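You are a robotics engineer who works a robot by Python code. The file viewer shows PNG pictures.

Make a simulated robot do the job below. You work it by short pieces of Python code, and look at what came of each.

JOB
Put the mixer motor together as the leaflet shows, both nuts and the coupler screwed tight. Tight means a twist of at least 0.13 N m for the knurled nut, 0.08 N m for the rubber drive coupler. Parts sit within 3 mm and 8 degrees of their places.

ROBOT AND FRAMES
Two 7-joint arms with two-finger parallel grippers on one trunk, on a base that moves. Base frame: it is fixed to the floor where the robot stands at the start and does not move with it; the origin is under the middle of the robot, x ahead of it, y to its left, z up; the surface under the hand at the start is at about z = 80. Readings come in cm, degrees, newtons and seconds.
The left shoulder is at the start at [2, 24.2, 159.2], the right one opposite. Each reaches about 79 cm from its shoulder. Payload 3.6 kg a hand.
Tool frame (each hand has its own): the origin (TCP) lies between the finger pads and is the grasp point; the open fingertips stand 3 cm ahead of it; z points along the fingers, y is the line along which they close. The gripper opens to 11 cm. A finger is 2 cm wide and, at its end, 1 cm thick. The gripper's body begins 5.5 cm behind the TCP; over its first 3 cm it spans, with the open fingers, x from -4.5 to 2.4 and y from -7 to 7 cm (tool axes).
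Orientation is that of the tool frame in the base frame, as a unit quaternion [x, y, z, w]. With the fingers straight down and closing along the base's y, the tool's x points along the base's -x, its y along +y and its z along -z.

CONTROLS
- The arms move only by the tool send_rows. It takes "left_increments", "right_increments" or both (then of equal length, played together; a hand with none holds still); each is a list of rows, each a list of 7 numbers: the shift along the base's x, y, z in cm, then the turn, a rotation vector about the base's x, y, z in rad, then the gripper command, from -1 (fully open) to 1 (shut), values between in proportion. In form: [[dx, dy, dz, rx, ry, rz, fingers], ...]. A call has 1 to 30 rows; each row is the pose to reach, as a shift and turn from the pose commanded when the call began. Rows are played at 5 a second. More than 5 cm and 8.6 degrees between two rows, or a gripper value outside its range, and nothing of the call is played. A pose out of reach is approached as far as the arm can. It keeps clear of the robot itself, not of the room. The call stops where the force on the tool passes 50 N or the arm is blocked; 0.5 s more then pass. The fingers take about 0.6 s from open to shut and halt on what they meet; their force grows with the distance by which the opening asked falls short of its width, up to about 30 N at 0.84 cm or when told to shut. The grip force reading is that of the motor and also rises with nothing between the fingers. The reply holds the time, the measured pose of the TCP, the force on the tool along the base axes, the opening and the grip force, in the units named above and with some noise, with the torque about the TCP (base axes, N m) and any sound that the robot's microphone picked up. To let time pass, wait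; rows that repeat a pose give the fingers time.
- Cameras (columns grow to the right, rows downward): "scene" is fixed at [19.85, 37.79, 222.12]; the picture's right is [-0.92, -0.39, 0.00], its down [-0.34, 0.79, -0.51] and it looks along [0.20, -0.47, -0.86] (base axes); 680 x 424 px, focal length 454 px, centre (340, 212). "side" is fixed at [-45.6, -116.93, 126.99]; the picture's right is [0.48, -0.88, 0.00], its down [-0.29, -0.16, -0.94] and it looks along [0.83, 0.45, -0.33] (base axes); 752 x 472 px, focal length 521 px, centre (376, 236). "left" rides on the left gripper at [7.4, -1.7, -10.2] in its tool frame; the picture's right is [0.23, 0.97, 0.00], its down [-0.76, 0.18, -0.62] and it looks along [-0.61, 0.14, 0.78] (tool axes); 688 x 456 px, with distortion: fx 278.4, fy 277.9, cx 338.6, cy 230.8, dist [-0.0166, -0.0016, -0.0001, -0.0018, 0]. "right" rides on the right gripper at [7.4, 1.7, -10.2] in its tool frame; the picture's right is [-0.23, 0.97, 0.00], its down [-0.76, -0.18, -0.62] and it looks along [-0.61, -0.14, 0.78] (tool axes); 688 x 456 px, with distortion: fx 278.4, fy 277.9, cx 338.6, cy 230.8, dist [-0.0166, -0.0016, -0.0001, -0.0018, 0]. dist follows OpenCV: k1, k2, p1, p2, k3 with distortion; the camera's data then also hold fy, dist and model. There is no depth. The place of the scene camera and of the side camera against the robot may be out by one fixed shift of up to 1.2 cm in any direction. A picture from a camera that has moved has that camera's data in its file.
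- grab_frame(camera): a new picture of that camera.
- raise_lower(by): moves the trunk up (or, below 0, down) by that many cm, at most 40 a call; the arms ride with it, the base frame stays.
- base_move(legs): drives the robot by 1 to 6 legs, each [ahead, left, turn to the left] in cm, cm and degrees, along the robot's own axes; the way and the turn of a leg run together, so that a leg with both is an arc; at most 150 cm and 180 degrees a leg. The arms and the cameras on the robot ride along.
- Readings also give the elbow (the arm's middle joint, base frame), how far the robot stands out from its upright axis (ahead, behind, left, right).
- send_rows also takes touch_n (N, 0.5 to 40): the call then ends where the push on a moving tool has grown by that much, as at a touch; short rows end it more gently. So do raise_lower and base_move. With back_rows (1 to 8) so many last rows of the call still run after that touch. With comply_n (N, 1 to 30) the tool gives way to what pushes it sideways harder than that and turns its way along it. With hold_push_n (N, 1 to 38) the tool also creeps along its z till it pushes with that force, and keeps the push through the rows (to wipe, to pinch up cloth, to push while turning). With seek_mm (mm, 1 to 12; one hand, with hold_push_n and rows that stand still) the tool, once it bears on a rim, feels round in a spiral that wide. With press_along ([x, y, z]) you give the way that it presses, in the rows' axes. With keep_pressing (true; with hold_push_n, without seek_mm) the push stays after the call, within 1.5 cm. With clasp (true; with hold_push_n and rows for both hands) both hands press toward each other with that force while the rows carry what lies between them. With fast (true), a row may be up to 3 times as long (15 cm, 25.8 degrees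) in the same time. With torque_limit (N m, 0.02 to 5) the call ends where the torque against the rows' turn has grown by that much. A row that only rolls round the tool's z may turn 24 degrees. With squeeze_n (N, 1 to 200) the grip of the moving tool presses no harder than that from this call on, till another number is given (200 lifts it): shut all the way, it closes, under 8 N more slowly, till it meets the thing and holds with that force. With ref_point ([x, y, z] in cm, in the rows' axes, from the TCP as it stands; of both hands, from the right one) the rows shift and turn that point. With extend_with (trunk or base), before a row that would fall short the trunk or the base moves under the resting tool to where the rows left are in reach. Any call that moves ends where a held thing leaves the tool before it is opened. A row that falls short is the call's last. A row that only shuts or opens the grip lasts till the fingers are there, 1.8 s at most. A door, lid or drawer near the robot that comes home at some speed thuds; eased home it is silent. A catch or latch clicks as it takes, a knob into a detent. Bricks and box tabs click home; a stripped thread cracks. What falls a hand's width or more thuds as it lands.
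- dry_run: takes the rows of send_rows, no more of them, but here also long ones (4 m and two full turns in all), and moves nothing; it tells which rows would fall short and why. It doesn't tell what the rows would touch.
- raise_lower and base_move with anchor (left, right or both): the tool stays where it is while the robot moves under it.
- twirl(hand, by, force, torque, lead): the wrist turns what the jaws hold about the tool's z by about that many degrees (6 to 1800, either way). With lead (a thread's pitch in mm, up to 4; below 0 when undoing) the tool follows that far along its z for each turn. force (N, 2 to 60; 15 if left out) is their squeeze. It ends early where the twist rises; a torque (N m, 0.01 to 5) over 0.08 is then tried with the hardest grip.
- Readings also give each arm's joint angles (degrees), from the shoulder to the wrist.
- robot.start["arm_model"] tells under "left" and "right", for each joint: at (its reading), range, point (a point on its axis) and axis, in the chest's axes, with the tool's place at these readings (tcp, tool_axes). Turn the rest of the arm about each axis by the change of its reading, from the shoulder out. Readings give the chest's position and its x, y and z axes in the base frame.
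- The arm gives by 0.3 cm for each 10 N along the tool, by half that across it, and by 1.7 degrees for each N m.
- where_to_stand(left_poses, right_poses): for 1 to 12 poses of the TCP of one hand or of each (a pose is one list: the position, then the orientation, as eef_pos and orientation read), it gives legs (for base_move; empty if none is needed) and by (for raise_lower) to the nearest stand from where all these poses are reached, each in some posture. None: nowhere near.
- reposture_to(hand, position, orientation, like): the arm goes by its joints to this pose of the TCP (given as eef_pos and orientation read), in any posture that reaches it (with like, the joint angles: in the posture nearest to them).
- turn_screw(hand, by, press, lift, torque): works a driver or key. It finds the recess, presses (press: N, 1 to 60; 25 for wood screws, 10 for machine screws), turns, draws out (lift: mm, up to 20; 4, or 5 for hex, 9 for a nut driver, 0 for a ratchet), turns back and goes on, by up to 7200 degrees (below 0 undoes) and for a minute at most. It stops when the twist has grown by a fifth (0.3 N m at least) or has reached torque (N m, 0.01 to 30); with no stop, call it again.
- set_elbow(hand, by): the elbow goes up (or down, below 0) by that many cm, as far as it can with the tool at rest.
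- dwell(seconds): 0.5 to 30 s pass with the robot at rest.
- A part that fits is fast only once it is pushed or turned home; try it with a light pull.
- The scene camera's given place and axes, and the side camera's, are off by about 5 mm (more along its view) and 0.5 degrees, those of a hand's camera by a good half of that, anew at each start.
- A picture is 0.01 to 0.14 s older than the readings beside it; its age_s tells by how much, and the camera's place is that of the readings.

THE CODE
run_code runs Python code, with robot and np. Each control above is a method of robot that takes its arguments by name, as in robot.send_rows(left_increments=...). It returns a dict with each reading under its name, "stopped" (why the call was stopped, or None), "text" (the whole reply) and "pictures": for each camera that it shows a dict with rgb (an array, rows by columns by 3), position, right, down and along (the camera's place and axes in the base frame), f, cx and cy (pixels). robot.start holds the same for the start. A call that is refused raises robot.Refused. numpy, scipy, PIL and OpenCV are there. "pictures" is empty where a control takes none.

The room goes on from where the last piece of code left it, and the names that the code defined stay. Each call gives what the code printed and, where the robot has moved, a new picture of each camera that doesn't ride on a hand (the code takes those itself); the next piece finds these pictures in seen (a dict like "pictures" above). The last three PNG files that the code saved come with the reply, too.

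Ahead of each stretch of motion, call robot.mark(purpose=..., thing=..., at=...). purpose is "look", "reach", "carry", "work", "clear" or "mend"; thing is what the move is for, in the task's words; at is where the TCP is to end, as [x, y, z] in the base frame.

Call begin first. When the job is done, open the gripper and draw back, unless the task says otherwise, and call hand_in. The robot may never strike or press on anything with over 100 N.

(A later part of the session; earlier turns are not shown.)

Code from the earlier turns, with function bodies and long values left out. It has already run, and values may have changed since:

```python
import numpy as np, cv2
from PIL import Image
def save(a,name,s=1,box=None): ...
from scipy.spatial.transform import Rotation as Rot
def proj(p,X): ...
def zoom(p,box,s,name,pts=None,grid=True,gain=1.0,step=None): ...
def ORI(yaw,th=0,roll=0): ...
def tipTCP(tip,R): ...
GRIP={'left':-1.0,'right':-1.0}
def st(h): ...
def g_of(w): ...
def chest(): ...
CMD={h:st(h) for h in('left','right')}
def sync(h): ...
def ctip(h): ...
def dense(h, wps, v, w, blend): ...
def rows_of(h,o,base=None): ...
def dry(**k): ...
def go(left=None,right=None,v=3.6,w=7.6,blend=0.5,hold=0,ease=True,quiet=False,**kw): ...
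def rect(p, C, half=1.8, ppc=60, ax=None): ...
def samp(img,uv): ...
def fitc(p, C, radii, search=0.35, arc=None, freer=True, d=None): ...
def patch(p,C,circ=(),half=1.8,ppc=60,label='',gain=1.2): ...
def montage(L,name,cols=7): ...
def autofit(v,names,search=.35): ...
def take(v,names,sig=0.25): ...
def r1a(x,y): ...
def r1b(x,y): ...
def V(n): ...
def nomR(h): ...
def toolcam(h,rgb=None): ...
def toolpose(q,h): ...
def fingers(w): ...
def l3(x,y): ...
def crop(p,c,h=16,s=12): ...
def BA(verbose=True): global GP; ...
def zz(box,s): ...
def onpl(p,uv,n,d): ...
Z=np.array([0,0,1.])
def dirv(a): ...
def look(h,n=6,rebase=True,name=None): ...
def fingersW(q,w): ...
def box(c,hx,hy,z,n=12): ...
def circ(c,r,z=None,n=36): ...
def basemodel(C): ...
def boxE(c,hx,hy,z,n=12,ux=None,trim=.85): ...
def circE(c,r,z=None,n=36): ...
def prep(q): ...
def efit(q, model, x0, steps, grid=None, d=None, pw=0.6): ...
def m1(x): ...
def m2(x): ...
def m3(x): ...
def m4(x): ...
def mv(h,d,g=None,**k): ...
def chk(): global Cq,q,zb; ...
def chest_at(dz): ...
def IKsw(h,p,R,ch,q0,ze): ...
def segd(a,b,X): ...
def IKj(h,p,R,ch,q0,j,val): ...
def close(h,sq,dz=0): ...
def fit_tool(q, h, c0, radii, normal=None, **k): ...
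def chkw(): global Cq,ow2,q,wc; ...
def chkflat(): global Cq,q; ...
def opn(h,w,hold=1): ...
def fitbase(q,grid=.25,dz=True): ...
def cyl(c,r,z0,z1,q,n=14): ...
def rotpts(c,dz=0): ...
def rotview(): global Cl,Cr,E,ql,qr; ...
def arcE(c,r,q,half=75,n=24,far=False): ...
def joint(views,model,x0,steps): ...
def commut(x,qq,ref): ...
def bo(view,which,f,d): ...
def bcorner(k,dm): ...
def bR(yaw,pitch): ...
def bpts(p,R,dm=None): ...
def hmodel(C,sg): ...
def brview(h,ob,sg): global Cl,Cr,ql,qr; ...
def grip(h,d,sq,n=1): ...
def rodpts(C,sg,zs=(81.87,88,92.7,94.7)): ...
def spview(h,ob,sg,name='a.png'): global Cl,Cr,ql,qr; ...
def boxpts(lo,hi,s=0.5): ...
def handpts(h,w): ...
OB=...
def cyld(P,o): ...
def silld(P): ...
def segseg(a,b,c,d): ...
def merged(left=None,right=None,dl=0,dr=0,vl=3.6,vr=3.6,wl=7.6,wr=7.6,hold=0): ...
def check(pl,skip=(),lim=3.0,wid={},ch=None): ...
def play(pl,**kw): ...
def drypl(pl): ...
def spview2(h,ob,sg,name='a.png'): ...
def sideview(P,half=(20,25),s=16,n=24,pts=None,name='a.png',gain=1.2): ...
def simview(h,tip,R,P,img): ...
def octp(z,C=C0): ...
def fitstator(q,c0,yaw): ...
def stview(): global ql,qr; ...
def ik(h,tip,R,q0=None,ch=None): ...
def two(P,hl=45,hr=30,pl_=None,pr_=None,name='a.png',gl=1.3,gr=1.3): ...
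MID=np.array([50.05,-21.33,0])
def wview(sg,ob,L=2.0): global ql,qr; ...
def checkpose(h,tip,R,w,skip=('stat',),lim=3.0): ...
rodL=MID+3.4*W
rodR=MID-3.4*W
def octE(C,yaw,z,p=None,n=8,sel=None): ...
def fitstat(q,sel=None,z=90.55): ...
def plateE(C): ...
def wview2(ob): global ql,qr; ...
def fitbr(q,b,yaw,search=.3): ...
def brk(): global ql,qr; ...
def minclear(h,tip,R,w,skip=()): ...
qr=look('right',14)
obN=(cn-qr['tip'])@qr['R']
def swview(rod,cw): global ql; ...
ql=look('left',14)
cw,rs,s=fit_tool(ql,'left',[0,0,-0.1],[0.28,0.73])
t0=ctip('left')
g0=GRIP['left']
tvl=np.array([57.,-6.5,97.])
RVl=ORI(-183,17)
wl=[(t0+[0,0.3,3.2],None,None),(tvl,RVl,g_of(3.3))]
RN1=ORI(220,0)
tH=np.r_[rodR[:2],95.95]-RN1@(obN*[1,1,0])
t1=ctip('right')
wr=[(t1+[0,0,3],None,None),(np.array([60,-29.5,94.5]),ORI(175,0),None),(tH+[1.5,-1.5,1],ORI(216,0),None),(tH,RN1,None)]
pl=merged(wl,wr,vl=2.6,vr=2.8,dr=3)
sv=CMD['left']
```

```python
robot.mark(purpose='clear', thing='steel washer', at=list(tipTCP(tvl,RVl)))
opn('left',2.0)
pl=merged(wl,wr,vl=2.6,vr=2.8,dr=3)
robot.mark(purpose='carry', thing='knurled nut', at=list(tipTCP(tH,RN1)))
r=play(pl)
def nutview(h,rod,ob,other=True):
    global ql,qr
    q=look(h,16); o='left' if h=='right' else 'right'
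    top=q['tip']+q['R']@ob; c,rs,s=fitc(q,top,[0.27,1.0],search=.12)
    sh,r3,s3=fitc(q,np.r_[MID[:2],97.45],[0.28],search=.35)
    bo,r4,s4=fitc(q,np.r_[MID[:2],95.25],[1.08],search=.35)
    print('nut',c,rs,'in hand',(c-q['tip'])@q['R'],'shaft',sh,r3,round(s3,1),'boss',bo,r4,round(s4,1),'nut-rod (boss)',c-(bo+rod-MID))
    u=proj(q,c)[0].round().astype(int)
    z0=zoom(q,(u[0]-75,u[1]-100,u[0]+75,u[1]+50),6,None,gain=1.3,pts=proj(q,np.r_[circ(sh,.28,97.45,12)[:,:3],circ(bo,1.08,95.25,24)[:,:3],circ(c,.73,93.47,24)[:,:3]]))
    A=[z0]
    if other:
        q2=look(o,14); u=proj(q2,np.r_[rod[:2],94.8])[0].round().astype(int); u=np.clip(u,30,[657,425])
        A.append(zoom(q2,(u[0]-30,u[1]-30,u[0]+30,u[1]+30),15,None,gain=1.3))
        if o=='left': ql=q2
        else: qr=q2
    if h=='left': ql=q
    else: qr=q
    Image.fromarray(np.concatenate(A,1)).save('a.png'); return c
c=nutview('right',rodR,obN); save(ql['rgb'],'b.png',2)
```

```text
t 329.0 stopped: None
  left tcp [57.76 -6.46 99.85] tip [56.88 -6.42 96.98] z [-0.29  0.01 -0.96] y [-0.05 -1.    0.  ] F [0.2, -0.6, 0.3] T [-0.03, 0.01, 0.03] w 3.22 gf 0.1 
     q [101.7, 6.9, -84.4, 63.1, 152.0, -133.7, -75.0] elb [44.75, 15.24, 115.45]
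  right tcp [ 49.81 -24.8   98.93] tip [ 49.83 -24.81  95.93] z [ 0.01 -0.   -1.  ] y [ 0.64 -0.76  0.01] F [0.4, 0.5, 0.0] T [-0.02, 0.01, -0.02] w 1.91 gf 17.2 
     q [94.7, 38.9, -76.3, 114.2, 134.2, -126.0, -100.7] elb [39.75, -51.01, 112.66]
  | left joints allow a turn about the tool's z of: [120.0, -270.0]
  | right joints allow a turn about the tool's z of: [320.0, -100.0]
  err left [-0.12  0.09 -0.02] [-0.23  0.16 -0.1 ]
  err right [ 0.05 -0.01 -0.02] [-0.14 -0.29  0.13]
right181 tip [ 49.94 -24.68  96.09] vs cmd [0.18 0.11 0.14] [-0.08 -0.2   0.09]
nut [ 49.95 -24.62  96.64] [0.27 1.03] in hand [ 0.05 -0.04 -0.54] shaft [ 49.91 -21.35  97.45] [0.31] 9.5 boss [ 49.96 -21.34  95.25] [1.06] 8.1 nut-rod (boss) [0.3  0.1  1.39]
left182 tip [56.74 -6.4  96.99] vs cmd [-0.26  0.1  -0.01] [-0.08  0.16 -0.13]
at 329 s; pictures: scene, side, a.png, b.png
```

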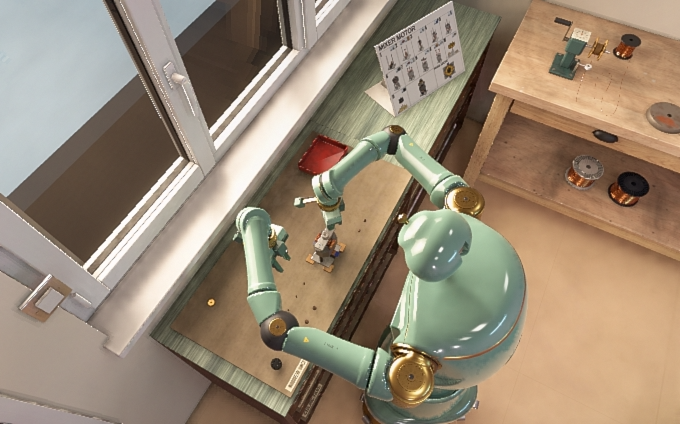

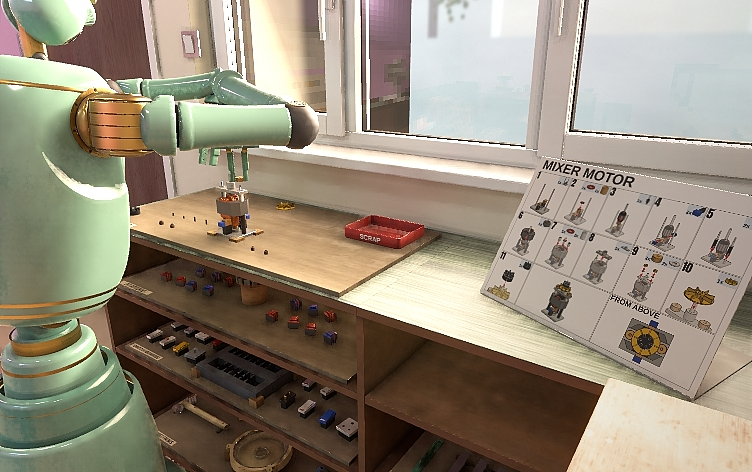

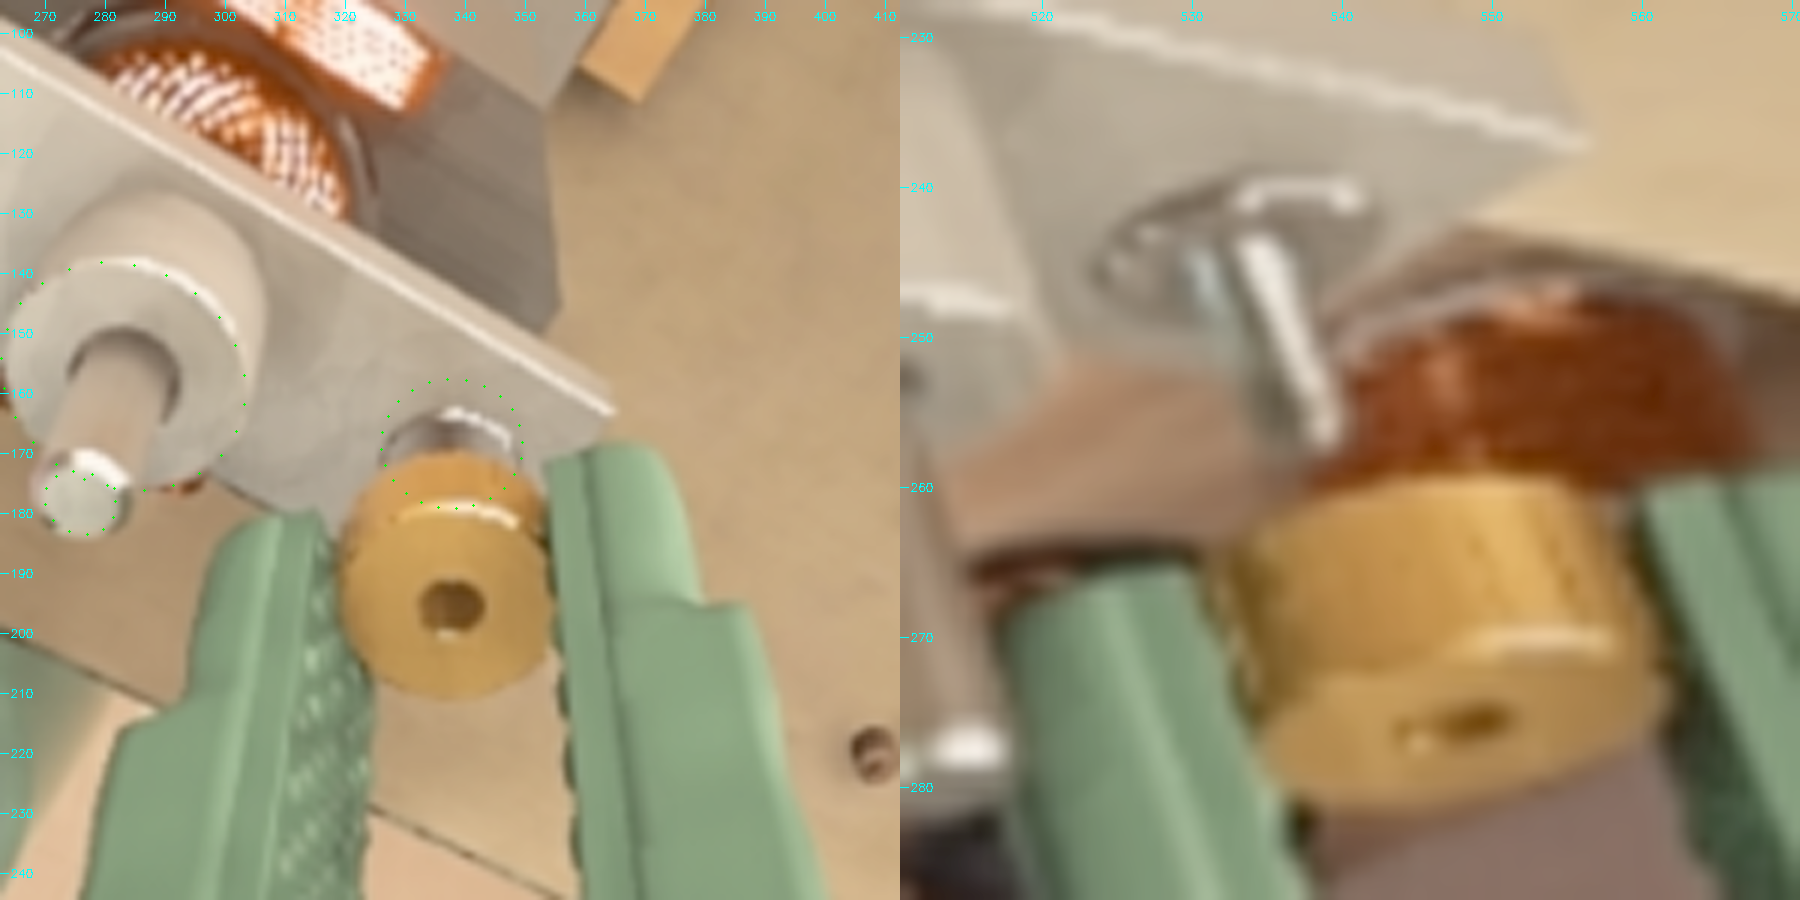

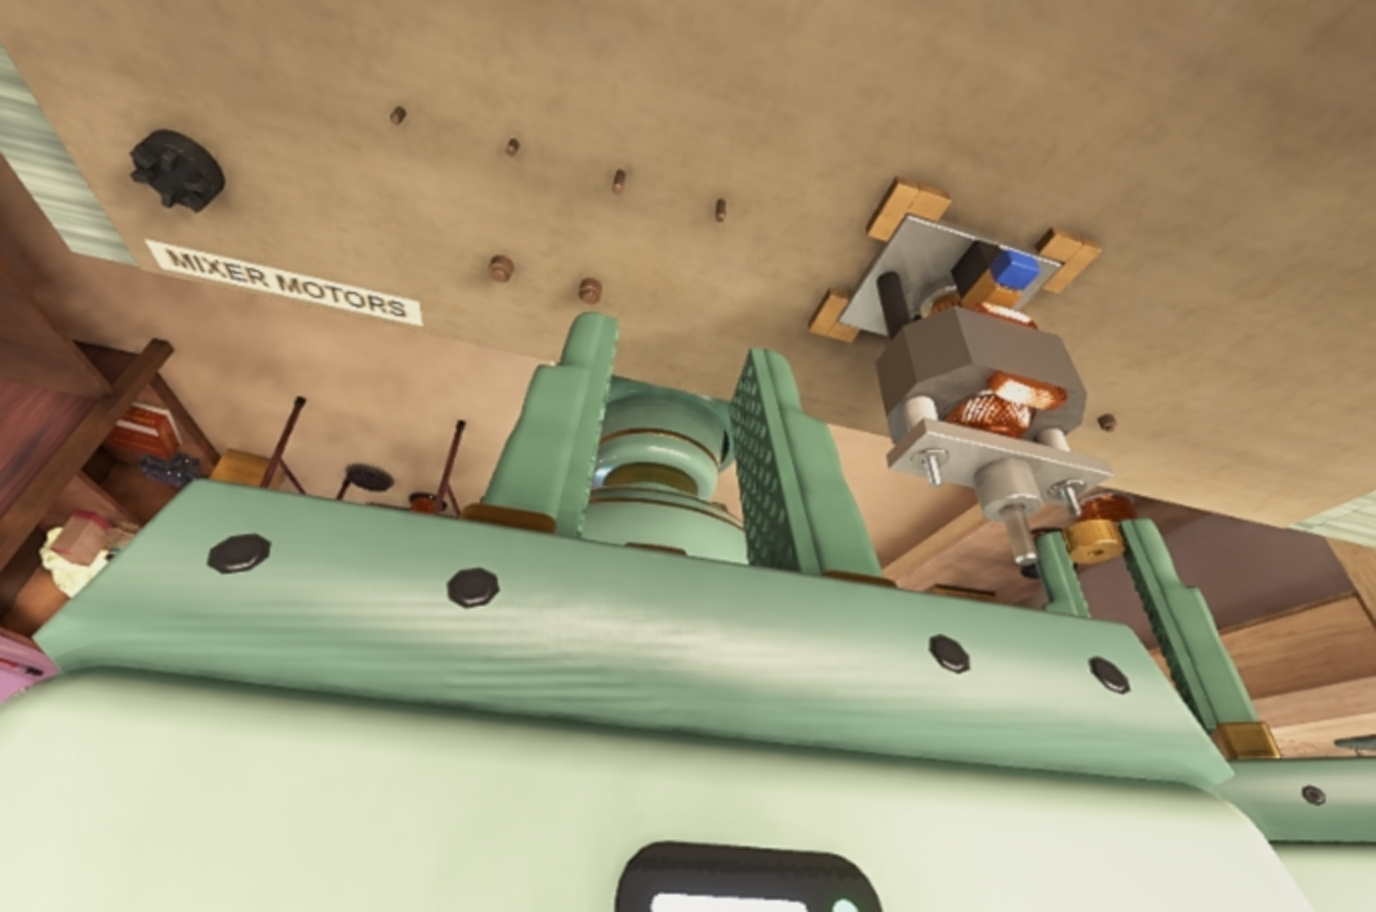

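```python
r=mv('right',[-0.19,-0.06,-0.6],v=0.2)
c=nutview('right',rodR,obN)
```

```text
t 330.5 stopped: None
  right tcp [ 49.73 -24.83  98.3 ] tip [ 49.75 -24.84  95.3 ] z [ 0.01 -0.   -1.  ] y [ 0.64 -0.77  0.01] F [0.5, -0.2, -0.9] T [0.02, 0.01, -0.01] w 1.91 gf 18.2 
     q [93.7, 39.5, -76.3, 115.2, 133.1, -125.5, -100.8] elb [39.43, -51.66, 112.2]
  | right joints allow a turn about the tool's z of: [320.0, -100.0]
  err right [-0.02 -0.09 -0.19] [-0.11 -0.23 -0.04]
right183 tip [ 49.59 -24.99  95.42] vs cmd [-0.16 -0.25 -0.07] [-0.09 -0.16 -0.01]
nut [ 49.59 -24.93  95.97] [0.27 1.03] in hand [ 0.04 -0.04 -0.54] shaft [ 49.86 -21.4   97.45] [0.3] 10.1 boss [ 49.9  -21.42  95.25] [1.06] 8.3 nut-rod (boss) [-0.   -0.12  0.72]
left184 tip [56.75 -6.4  96.99] vs cmd [0.01 0.   0.  ] [-0.06  0.11 -0.09]
at 331 s; pictures: scene, side, a.png
```

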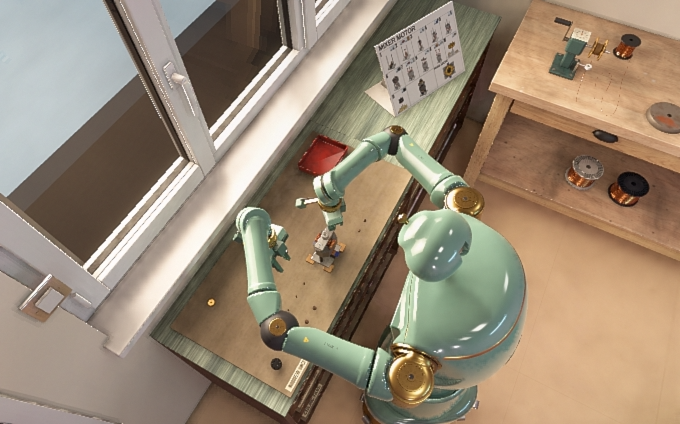

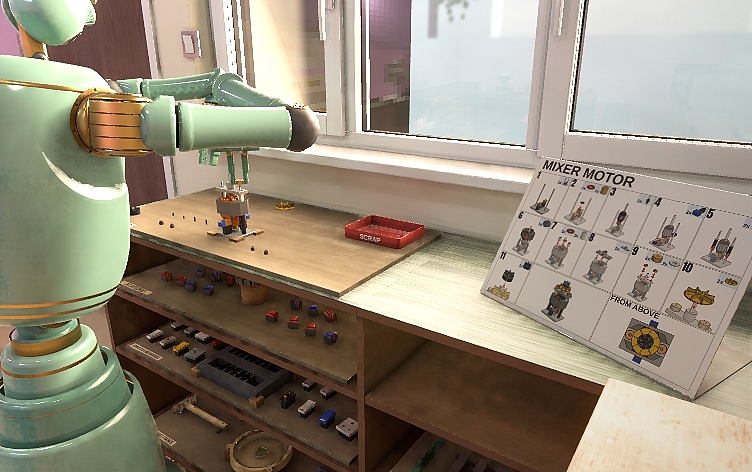

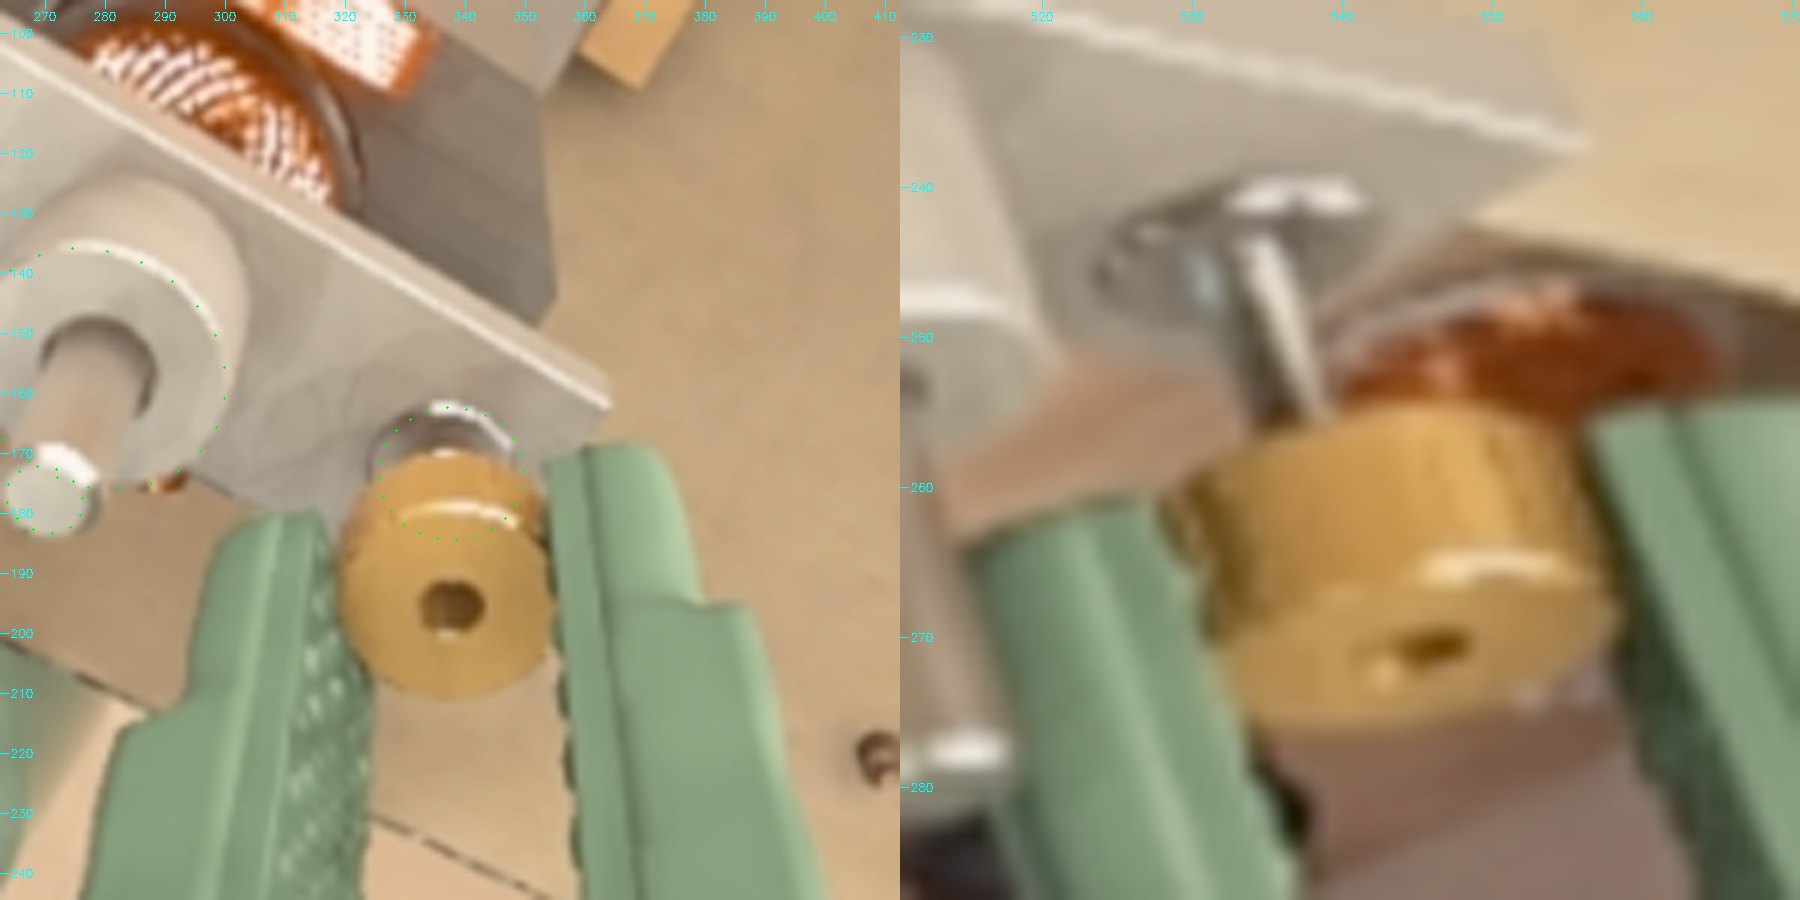

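```python
t0=ctip('right')
r=go(right=[(t0+[0,0.05,-0.2],None,None),(t0+[0,0.05,-1.0],None,None)],v=0.1,touch_n=3.5)
c=nutview('right',rodR,obN)
```

```text
t 333.3 stopped: None
  right tcp [ 49.7  -24.84  97.42] tip [ 49.71 -24.84  94.42] z [ 0. -0. -1.] y [ 0.64 -0.76  0.  ] F [-1.8, 0.7, 0.6] T [0.01, 0.04, 0.0] w 1.91 gf 18.0 
     q [92.1, 39.4, -76.2, 115.1, 131.2, -124.9, -101.4] elb [39.52, -51.58, 111.26]
  | right joints allow a turn about the tool's z of: [320.0, -90.0]
  err right [ 0.12  0.1  -0.  ] [-0.02 -0.04  0.11]
right185 tip [ 49.63 -24.84  94.41] vs cmd [ 0.04  0.1  -0.01] [ 0.04 -0.12  0.04]
nut [ 49.64 -24.76  94.96] [0.28 1.02] in hand [ 0.06 -0.05 -0.54] shaft [ 49.89 -21.35  97.45] [0.3] 7.7 boss [ 49.95 -21.36  95.25] [1.06] 8.4 nut-rod (boss) [-0.   -0.01 -0.29]
left186 tip [56.73 -6.39 97.  ] vs cmd [-0.03  0.01  0.01] [-0.05  0.07 -0.06]
at 333 s; pictures: scene, side, a.png
```

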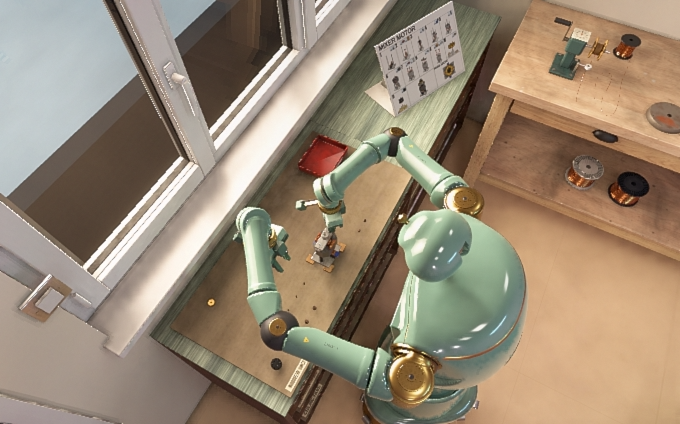

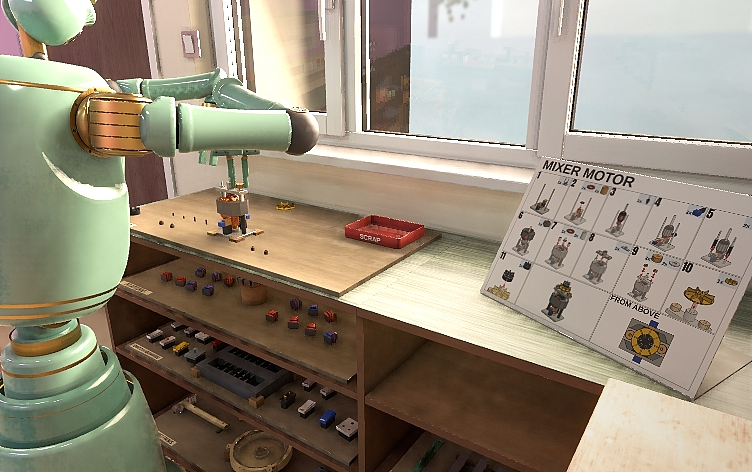

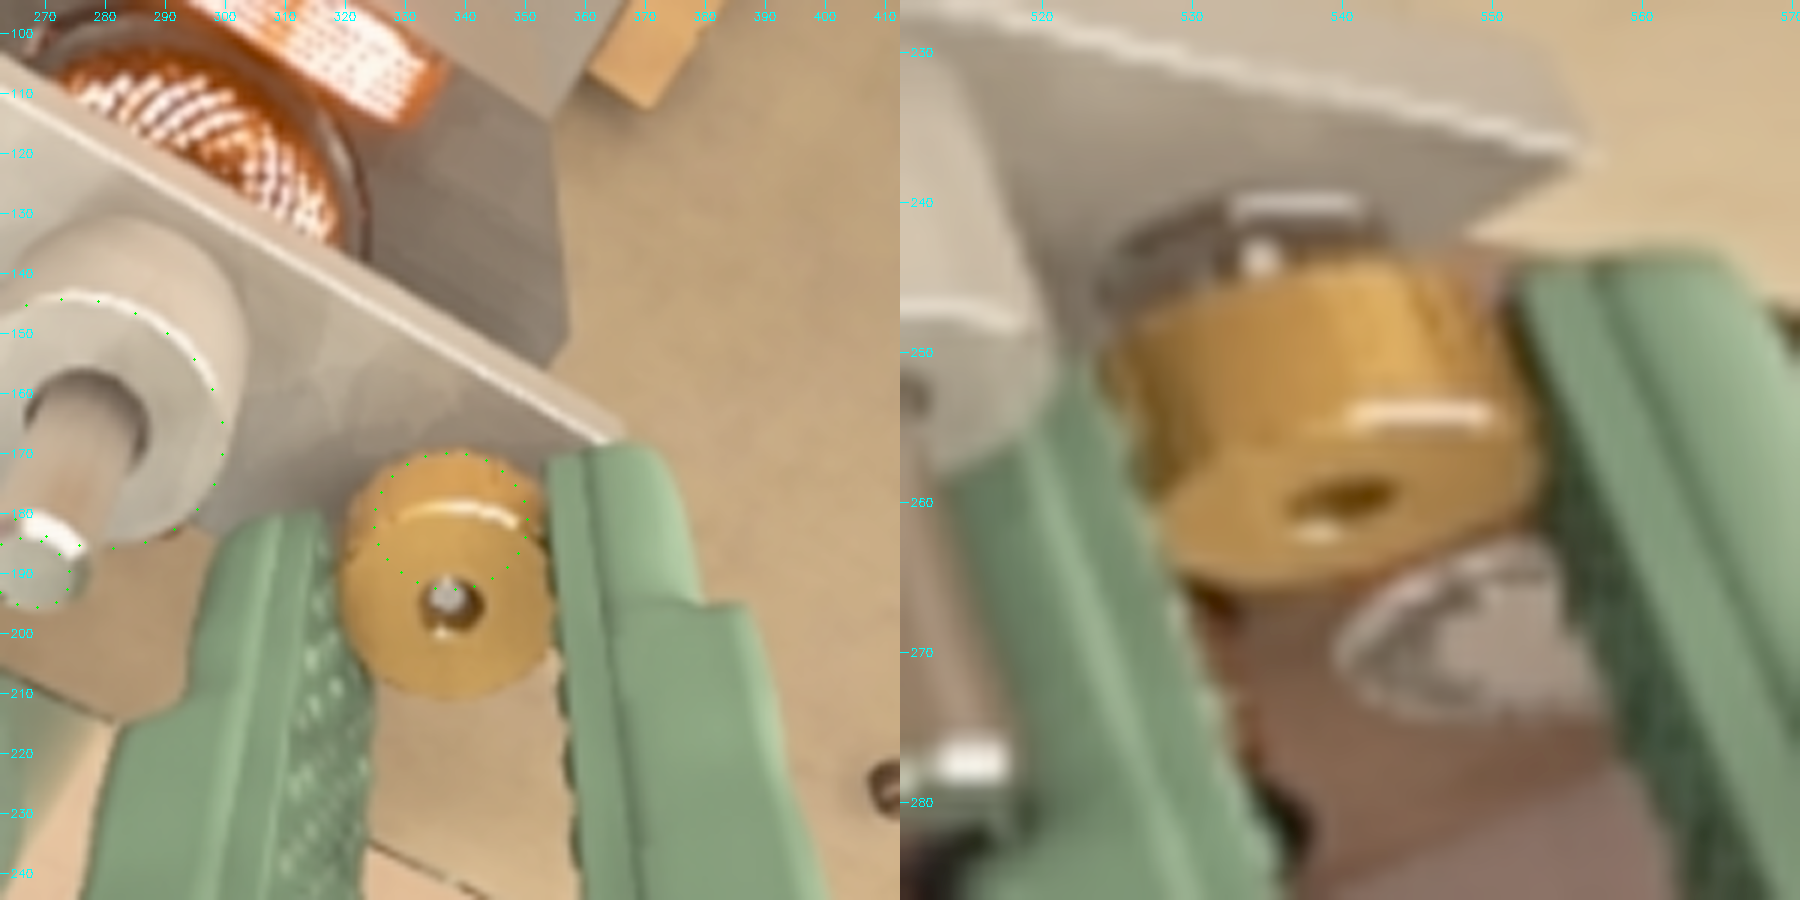

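```python
t0=ctip('right')
r=go(right=[(t0+[-0.03,0.01,-0.75],None,None)],v=0.08,touch_n=3.5)
c=nutview('right',rodR,obN)
```

```text
t 335.0 stopped: stopped in row 6 (right hand): the force on the tool changed by as much as was asked; the commanded pose now lies on the row's line, as far along as the tool got
  right tcp [ 49.74 -24.83  97.12] tip [ 49.73 -24.82  94.12] z [-0.  0. -1.] y [ 0.65 -0.76 -0.  ] F [-2.1, 2.2, 1.1] T [0.0, 0.05, 0.07] w 1.9 gf 18.2 
     q [91.6, 39.5, -76.1, 115.1, 131.0, -124.8, -101.8] elb [39.2, -51.15, 111.09]
  | right joints allow a turn about the tool's z of: [320.0, -90.0]
  | stopped in row 6 (right hand): the force on the tool changed by as much as was asked; the commanded pose now lies on the row's line, as far along as the tool got
  err right [0. 0. 0.] [0. 0. 0.]
right187 tip [ 49.65 -24.84  94.25] vs cmd [-0.08 -0.01  0.13] [-0.13 -0.02 -0.13]
nut [ 49.72 -24.73  94.79] [0.21 1.  ] in hand [ 0.11 -0.04 -0.54] shaft [ 49.94 -21.35  97.45] [0.31] 7.6 boss [ 50.01 -21.36  95.25] [1.06] 7.9 nut-rod (boss) [ 0.01  0.01 -0.46]
left188 tip [56.72 -6.36 97.  ] vs cmd [-0.01  0.03  0.01] [-0.05  0.04 -0.04]
at 335 s; pictures: scene, side, a.png
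```

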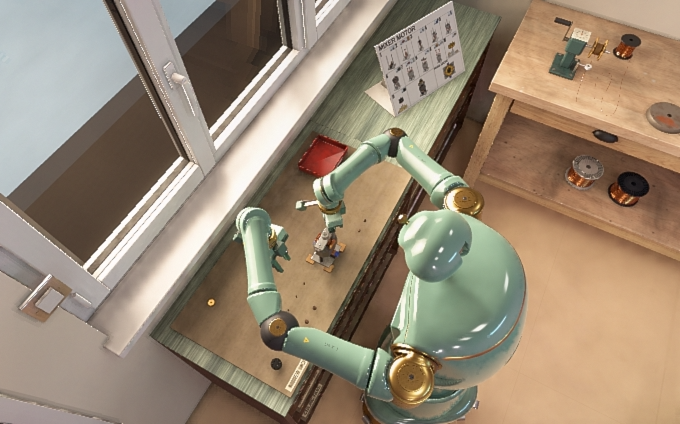

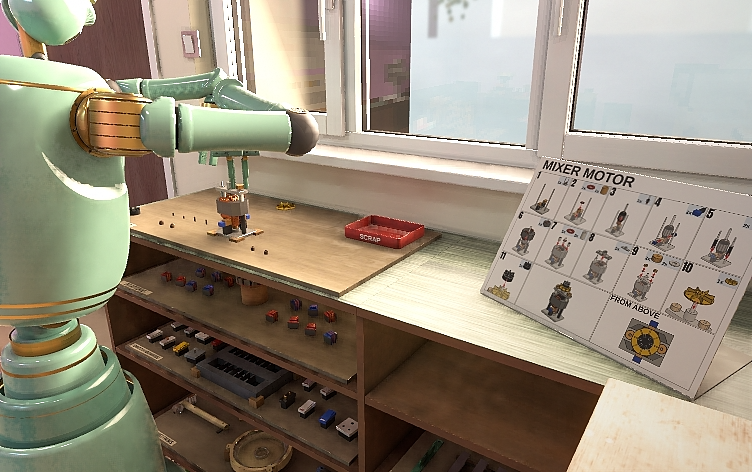

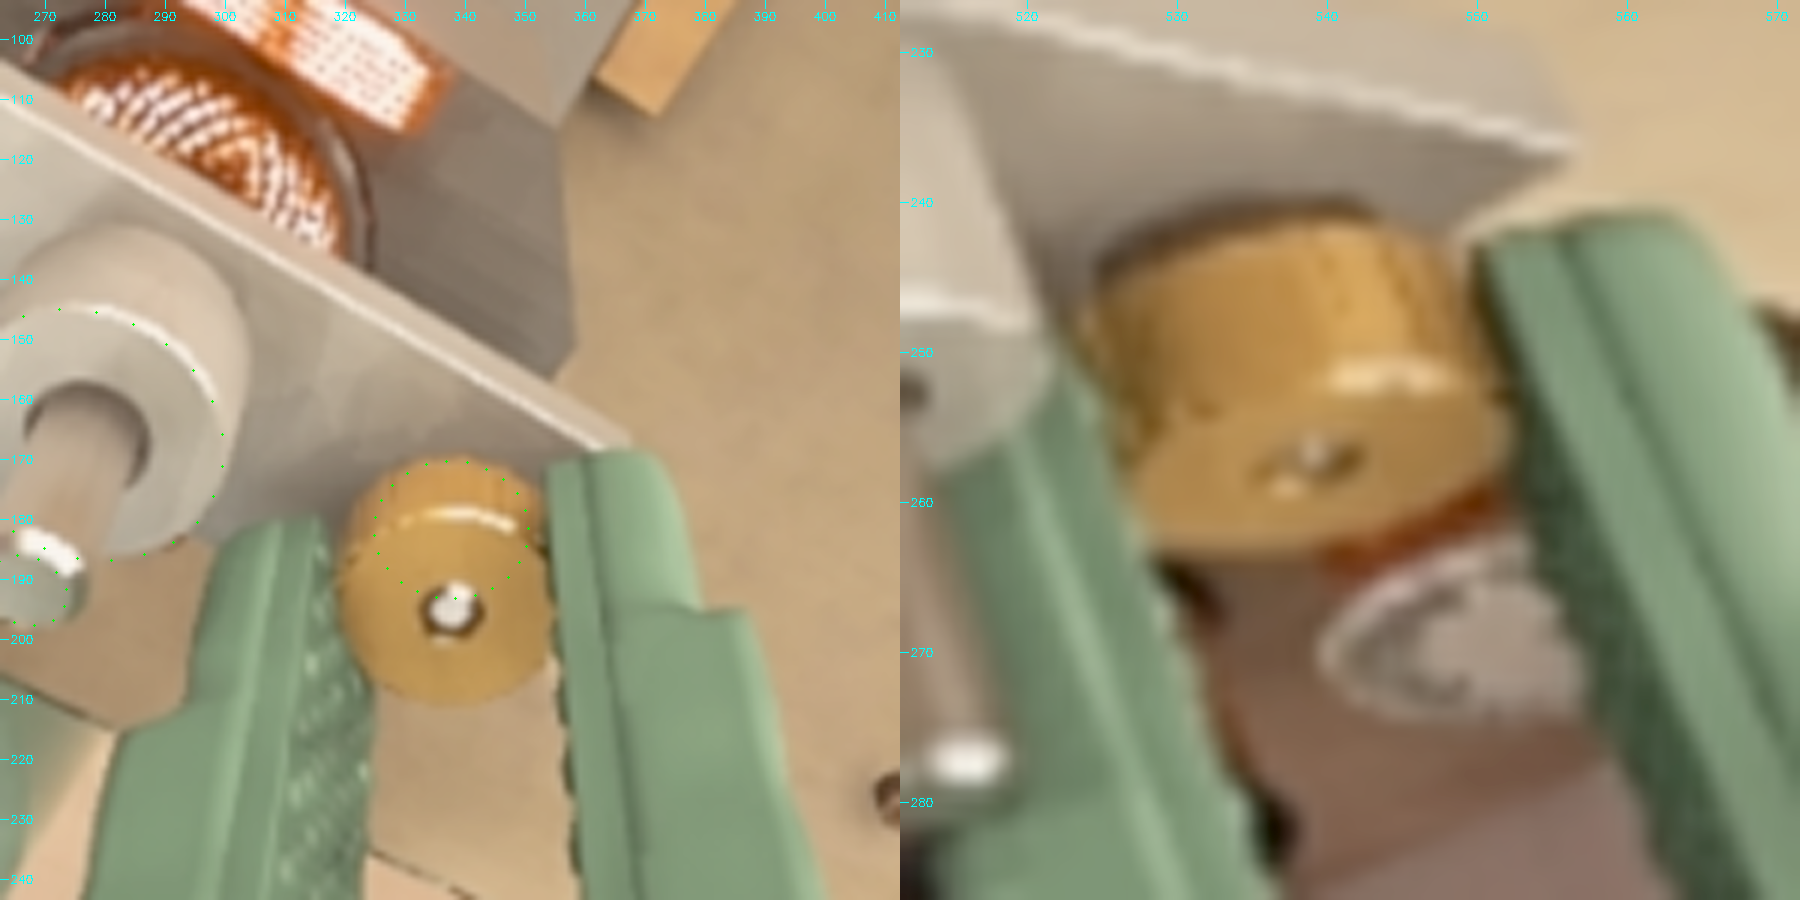

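```python
def turn(h,deg,e=(0,0),dz=0,d=(0,0),step=12,g=None,hold=0,**kw):
    # turn about the vertical through tip+e (tool axes); deg<0 is clockwise from above
    p0,R0=CMD[h]; tip=p0+3*R0[:,2]; ax=tip+R0@np.array([e[0],e[1],0]); n=int(np.ceil(abs(deg)/step)); o=[]
    for k in range(1,n+1):
        Rz=Rot.from_euler('z',deg*k/n,degrees=True).as_matrix()
        o.append((ax+Rz@(p0-ax)+np.array([d[0],d[1],0])*min(1,2*k/n)+dz*Z*k/n,Rz@R0,GRIP[h] if g is None else g))
    return play({h:o+[o[-1]]*hold},**kw)
def yawof(h):
    R=st(h)[1]; return np.degrees(np.arctan2(-R[1,0],-R[0,0]))
robot.mark(purpose='work', thing='knurled nut', at=list(CMD['right'][0]))
r=turn('right',-90,e=(0.13,0),dz=-0.07,d=(-0.03,0.03),step=8,hold=2,torque_limit=0.12)
print(yawof('right'))
c=nutview('right',rodR,obN)
```

```text
t 337.8 stopped: None
  right tcp [ 49.64 -24.61  97.1 ] tip [ 49.63 -24.61  94.1 ] z [-0. -0. -1.] y [-0.77 -0.64  0.  ] F [-2.2, 0.7, 1.6] T [0.04, 0.0, -0.03] w 1.9 gf 18.0 
     q [106.0, 39.9, -93.3, 114.8, 128.2, -107.3, -21.0] elb [39.45, -51.56, 116.48]
  | right joints allow a turn about the tool's z of: [230.0, -180.0]
  err right [ 0.01  0.02 -0.08] [-0.24  0.29 -0.26]
129.9453688236439
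right189 tip [ 49.63 -24.56  94.21] vs cmd [-0.01  0.06  0.03] [-0.17  0.43 -0.21]
nut [ 49.7  -24.57  94.75] [0.28 1.02] in hand [ 0.04 -0.05 -0.54] shaft [ 49.84 -21.44  97.45] [0.28] 6.5 boss [ 49.67 -21.52  95.25] [1.04] 4.2 nut-rod (boss) [ 0.33  0.34 -0.5 ]
left190 tip [56.73 -6.39 97.  ] vs cmd [ 0.01 -0.03 -0.01] [-0.02  0.04 -0.03]
at 338 s; pictures: scene, side, a.png
```

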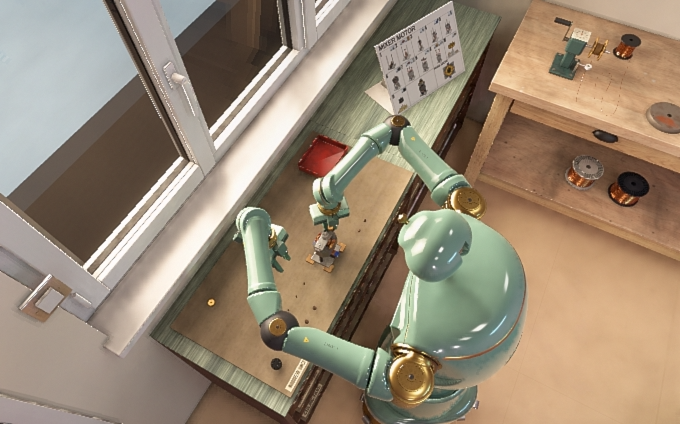

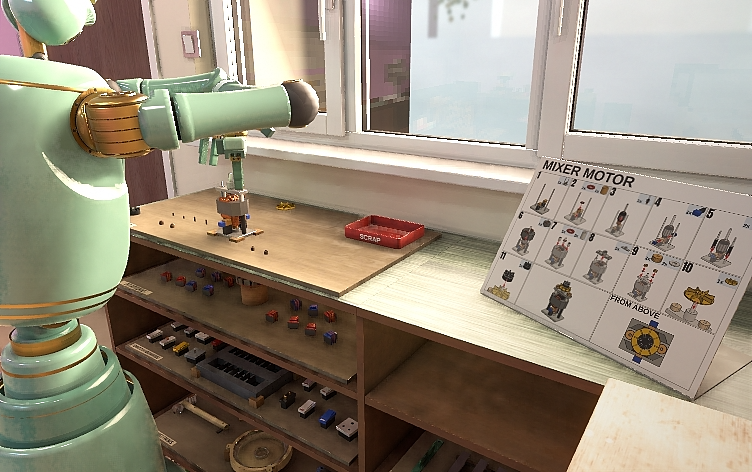

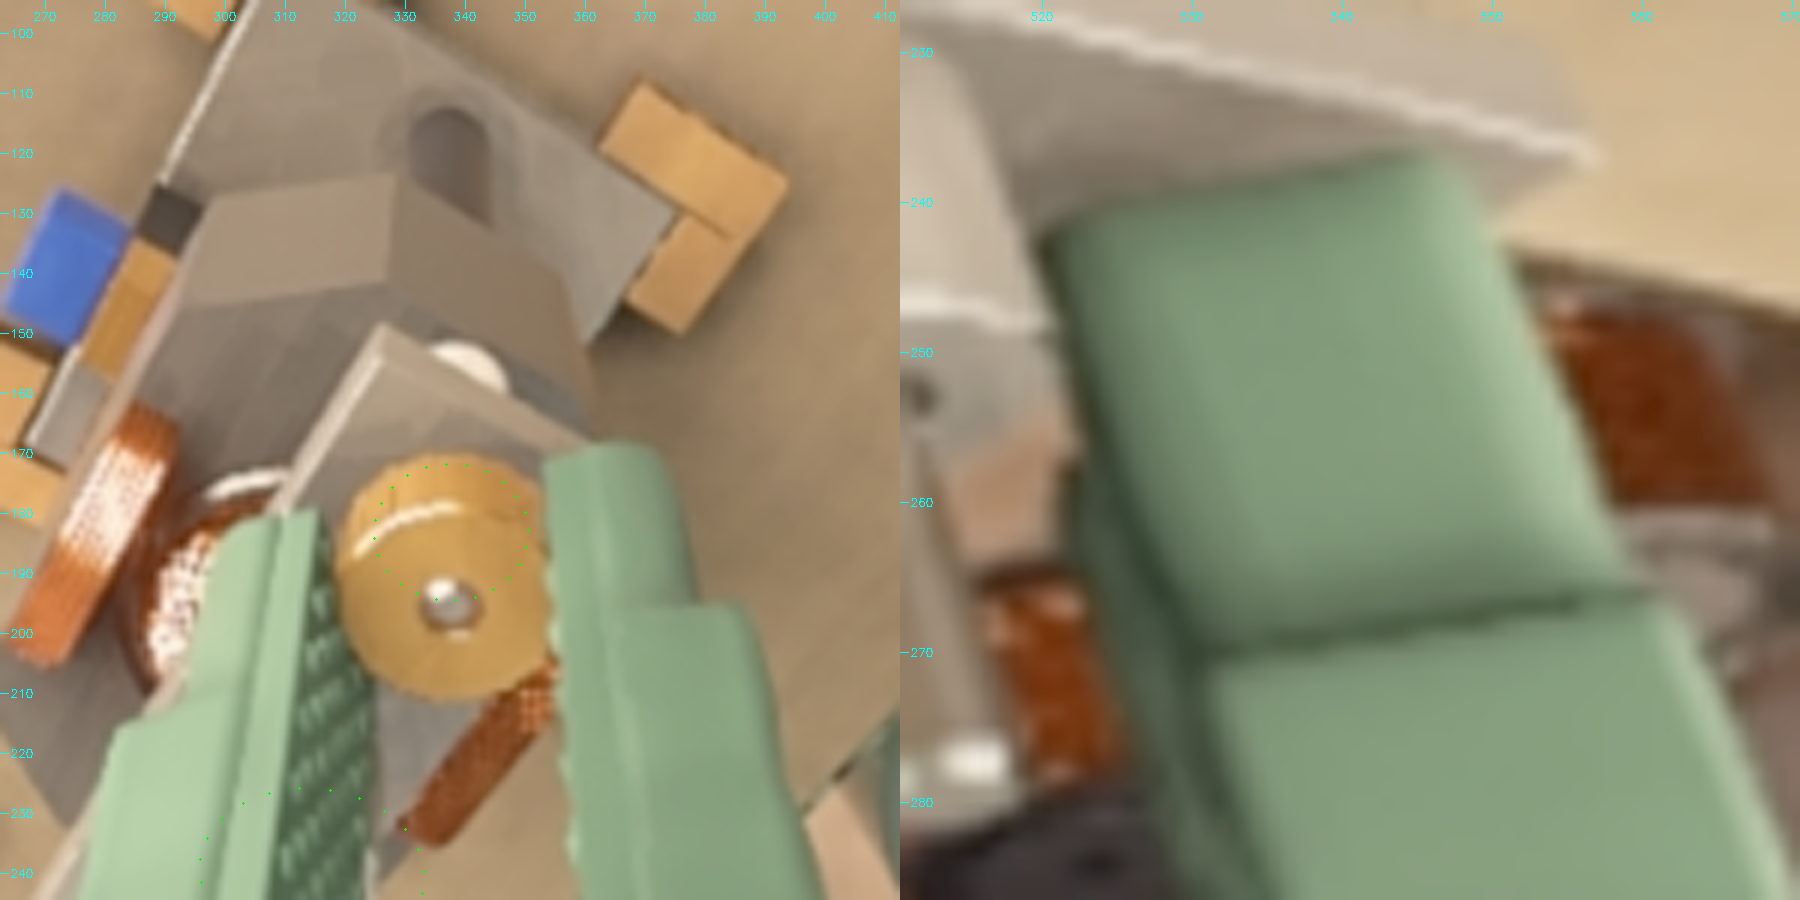

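```python
import inspect
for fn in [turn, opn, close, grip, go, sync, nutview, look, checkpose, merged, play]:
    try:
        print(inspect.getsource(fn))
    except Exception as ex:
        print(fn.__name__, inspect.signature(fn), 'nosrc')
print(OB)
print(CMD, GRIP)
ims=[]
for h in ['left','right']:
    look(h,3)
    save(V[h]['rgb'] if isinstance(V[h],dict) else V[h], f'/tmp/{h}.png') if False else None
print(V.keys())
```

```text
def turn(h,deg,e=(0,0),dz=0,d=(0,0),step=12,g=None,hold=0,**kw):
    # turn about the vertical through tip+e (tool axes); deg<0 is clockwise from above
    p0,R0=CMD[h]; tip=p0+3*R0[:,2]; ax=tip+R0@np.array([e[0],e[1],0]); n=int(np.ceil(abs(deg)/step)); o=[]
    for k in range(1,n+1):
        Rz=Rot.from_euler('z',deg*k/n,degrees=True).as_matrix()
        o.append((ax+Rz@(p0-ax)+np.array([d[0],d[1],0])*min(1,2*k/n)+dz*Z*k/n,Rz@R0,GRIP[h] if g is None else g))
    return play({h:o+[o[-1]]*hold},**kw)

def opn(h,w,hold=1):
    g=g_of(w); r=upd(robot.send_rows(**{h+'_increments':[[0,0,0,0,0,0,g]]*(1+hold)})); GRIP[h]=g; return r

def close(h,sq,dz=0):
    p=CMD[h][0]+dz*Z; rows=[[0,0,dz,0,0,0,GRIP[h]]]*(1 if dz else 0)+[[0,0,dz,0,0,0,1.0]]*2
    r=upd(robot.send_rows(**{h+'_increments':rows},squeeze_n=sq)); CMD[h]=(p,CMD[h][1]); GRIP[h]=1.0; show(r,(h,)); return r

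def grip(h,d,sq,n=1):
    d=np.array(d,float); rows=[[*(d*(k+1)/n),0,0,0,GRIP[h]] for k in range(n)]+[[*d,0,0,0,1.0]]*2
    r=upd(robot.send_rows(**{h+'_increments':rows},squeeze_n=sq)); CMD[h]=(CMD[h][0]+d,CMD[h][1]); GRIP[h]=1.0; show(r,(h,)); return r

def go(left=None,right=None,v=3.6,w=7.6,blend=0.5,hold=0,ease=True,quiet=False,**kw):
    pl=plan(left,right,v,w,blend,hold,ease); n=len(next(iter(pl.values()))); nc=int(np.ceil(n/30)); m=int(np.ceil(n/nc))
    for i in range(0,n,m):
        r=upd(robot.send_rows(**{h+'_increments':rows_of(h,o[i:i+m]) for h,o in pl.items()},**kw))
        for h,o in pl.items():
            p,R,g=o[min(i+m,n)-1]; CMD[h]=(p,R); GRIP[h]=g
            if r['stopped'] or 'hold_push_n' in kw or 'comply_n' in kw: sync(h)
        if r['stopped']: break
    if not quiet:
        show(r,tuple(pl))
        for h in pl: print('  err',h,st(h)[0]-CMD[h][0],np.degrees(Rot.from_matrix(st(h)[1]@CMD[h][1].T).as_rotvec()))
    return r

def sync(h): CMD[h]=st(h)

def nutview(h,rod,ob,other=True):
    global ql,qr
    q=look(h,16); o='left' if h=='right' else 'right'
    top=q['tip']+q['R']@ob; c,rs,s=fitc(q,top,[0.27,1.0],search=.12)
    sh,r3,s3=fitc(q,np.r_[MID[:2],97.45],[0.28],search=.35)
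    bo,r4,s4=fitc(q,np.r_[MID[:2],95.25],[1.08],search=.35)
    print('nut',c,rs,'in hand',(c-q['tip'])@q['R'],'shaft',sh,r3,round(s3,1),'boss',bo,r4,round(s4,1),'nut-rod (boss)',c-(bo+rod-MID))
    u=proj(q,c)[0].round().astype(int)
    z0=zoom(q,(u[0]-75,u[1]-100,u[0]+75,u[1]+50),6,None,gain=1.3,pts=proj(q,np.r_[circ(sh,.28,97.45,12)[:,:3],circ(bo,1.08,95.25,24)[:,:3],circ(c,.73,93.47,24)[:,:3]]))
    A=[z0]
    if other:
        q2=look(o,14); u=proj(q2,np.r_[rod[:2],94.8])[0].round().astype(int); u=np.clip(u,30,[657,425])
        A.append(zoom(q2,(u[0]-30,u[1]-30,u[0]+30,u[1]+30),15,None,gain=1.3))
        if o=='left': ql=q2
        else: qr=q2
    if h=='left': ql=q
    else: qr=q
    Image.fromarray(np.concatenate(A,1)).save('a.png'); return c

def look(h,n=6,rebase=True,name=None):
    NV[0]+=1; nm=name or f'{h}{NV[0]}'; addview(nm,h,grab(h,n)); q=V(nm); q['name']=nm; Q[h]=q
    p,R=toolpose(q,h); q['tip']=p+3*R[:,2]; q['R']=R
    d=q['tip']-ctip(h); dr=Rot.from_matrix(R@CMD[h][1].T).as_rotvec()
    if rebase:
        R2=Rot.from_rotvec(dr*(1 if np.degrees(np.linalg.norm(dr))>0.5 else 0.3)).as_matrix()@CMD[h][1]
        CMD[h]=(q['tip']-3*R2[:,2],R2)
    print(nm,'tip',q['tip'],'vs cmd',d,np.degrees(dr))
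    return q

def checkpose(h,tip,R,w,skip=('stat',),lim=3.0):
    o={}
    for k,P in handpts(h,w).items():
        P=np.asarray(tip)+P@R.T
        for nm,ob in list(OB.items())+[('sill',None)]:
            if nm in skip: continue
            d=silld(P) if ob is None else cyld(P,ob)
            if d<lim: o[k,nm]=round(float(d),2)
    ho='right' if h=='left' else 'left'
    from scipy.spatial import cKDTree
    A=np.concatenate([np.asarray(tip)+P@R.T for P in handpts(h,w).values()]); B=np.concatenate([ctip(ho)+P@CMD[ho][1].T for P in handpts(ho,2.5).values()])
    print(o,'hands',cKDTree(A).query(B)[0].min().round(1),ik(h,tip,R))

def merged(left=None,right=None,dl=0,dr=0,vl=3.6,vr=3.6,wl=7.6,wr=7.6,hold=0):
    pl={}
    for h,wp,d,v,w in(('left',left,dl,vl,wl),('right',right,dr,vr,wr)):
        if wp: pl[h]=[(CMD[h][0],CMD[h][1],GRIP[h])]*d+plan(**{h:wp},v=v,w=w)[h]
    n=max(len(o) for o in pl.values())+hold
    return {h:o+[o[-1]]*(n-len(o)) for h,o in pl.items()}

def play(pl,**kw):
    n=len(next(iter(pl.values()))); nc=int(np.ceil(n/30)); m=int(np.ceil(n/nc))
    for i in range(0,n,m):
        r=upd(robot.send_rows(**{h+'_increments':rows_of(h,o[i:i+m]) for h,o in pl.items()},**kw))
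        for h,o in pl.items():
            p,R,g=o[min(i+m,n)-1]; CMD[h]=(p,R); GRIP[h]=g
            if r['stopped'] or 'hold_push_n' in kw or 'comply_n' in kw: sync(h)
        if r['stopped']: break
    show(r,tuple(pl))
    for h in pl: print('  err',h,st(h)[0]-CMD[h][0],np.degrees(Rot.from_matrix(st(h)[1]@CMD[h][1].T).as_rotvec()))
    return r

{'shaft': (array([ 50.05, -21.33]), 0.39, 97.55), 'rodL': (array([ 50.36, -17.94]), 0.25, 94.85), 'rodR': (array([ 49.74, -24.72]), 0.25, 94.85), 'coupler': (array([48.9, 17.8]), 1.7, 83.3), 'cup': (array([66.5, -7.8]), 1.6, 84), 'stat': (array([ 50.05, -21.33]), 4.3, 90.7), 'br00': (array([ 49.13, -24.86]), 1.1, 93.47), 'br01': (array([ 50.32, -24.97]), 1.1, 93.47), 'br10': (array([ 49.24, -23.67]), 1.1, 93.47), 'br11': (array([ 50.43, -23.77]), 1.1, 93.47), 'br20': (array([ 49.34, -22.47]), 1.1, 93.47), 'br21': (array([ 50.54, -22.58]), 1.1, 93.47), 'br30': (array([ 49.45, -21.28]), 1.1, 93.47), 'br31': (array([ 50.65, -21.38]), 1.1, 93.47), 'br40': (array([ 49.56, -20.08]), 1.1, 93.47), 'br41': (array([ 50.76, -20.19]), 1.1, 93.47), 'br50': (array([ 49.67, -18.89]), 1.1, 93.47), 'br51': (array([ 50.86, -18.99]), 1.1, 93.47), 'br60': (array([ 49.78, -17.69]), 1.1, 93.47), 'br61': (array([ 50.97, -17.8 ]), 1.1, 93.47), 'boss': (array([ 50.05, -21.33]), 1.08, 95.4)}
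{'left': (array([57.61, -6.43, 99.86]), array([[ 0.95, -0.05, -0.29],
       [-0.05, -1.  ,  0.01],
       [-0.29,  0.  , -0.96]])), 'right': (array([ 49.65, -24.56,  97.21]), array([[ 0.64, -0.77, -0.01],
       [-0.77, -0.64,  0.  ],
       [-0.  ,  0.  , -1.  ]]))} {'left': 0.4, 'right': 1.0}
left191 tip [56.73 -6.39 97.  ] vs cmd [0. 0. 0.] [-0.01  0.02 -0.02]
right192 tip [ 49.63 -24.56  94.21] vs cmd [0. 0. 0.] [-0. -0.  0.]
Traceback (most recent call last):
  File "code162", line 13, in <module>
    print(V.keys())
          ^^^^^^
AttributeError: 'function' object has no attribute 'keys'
at 338 s; pictures: none, as the robot has not moved
```

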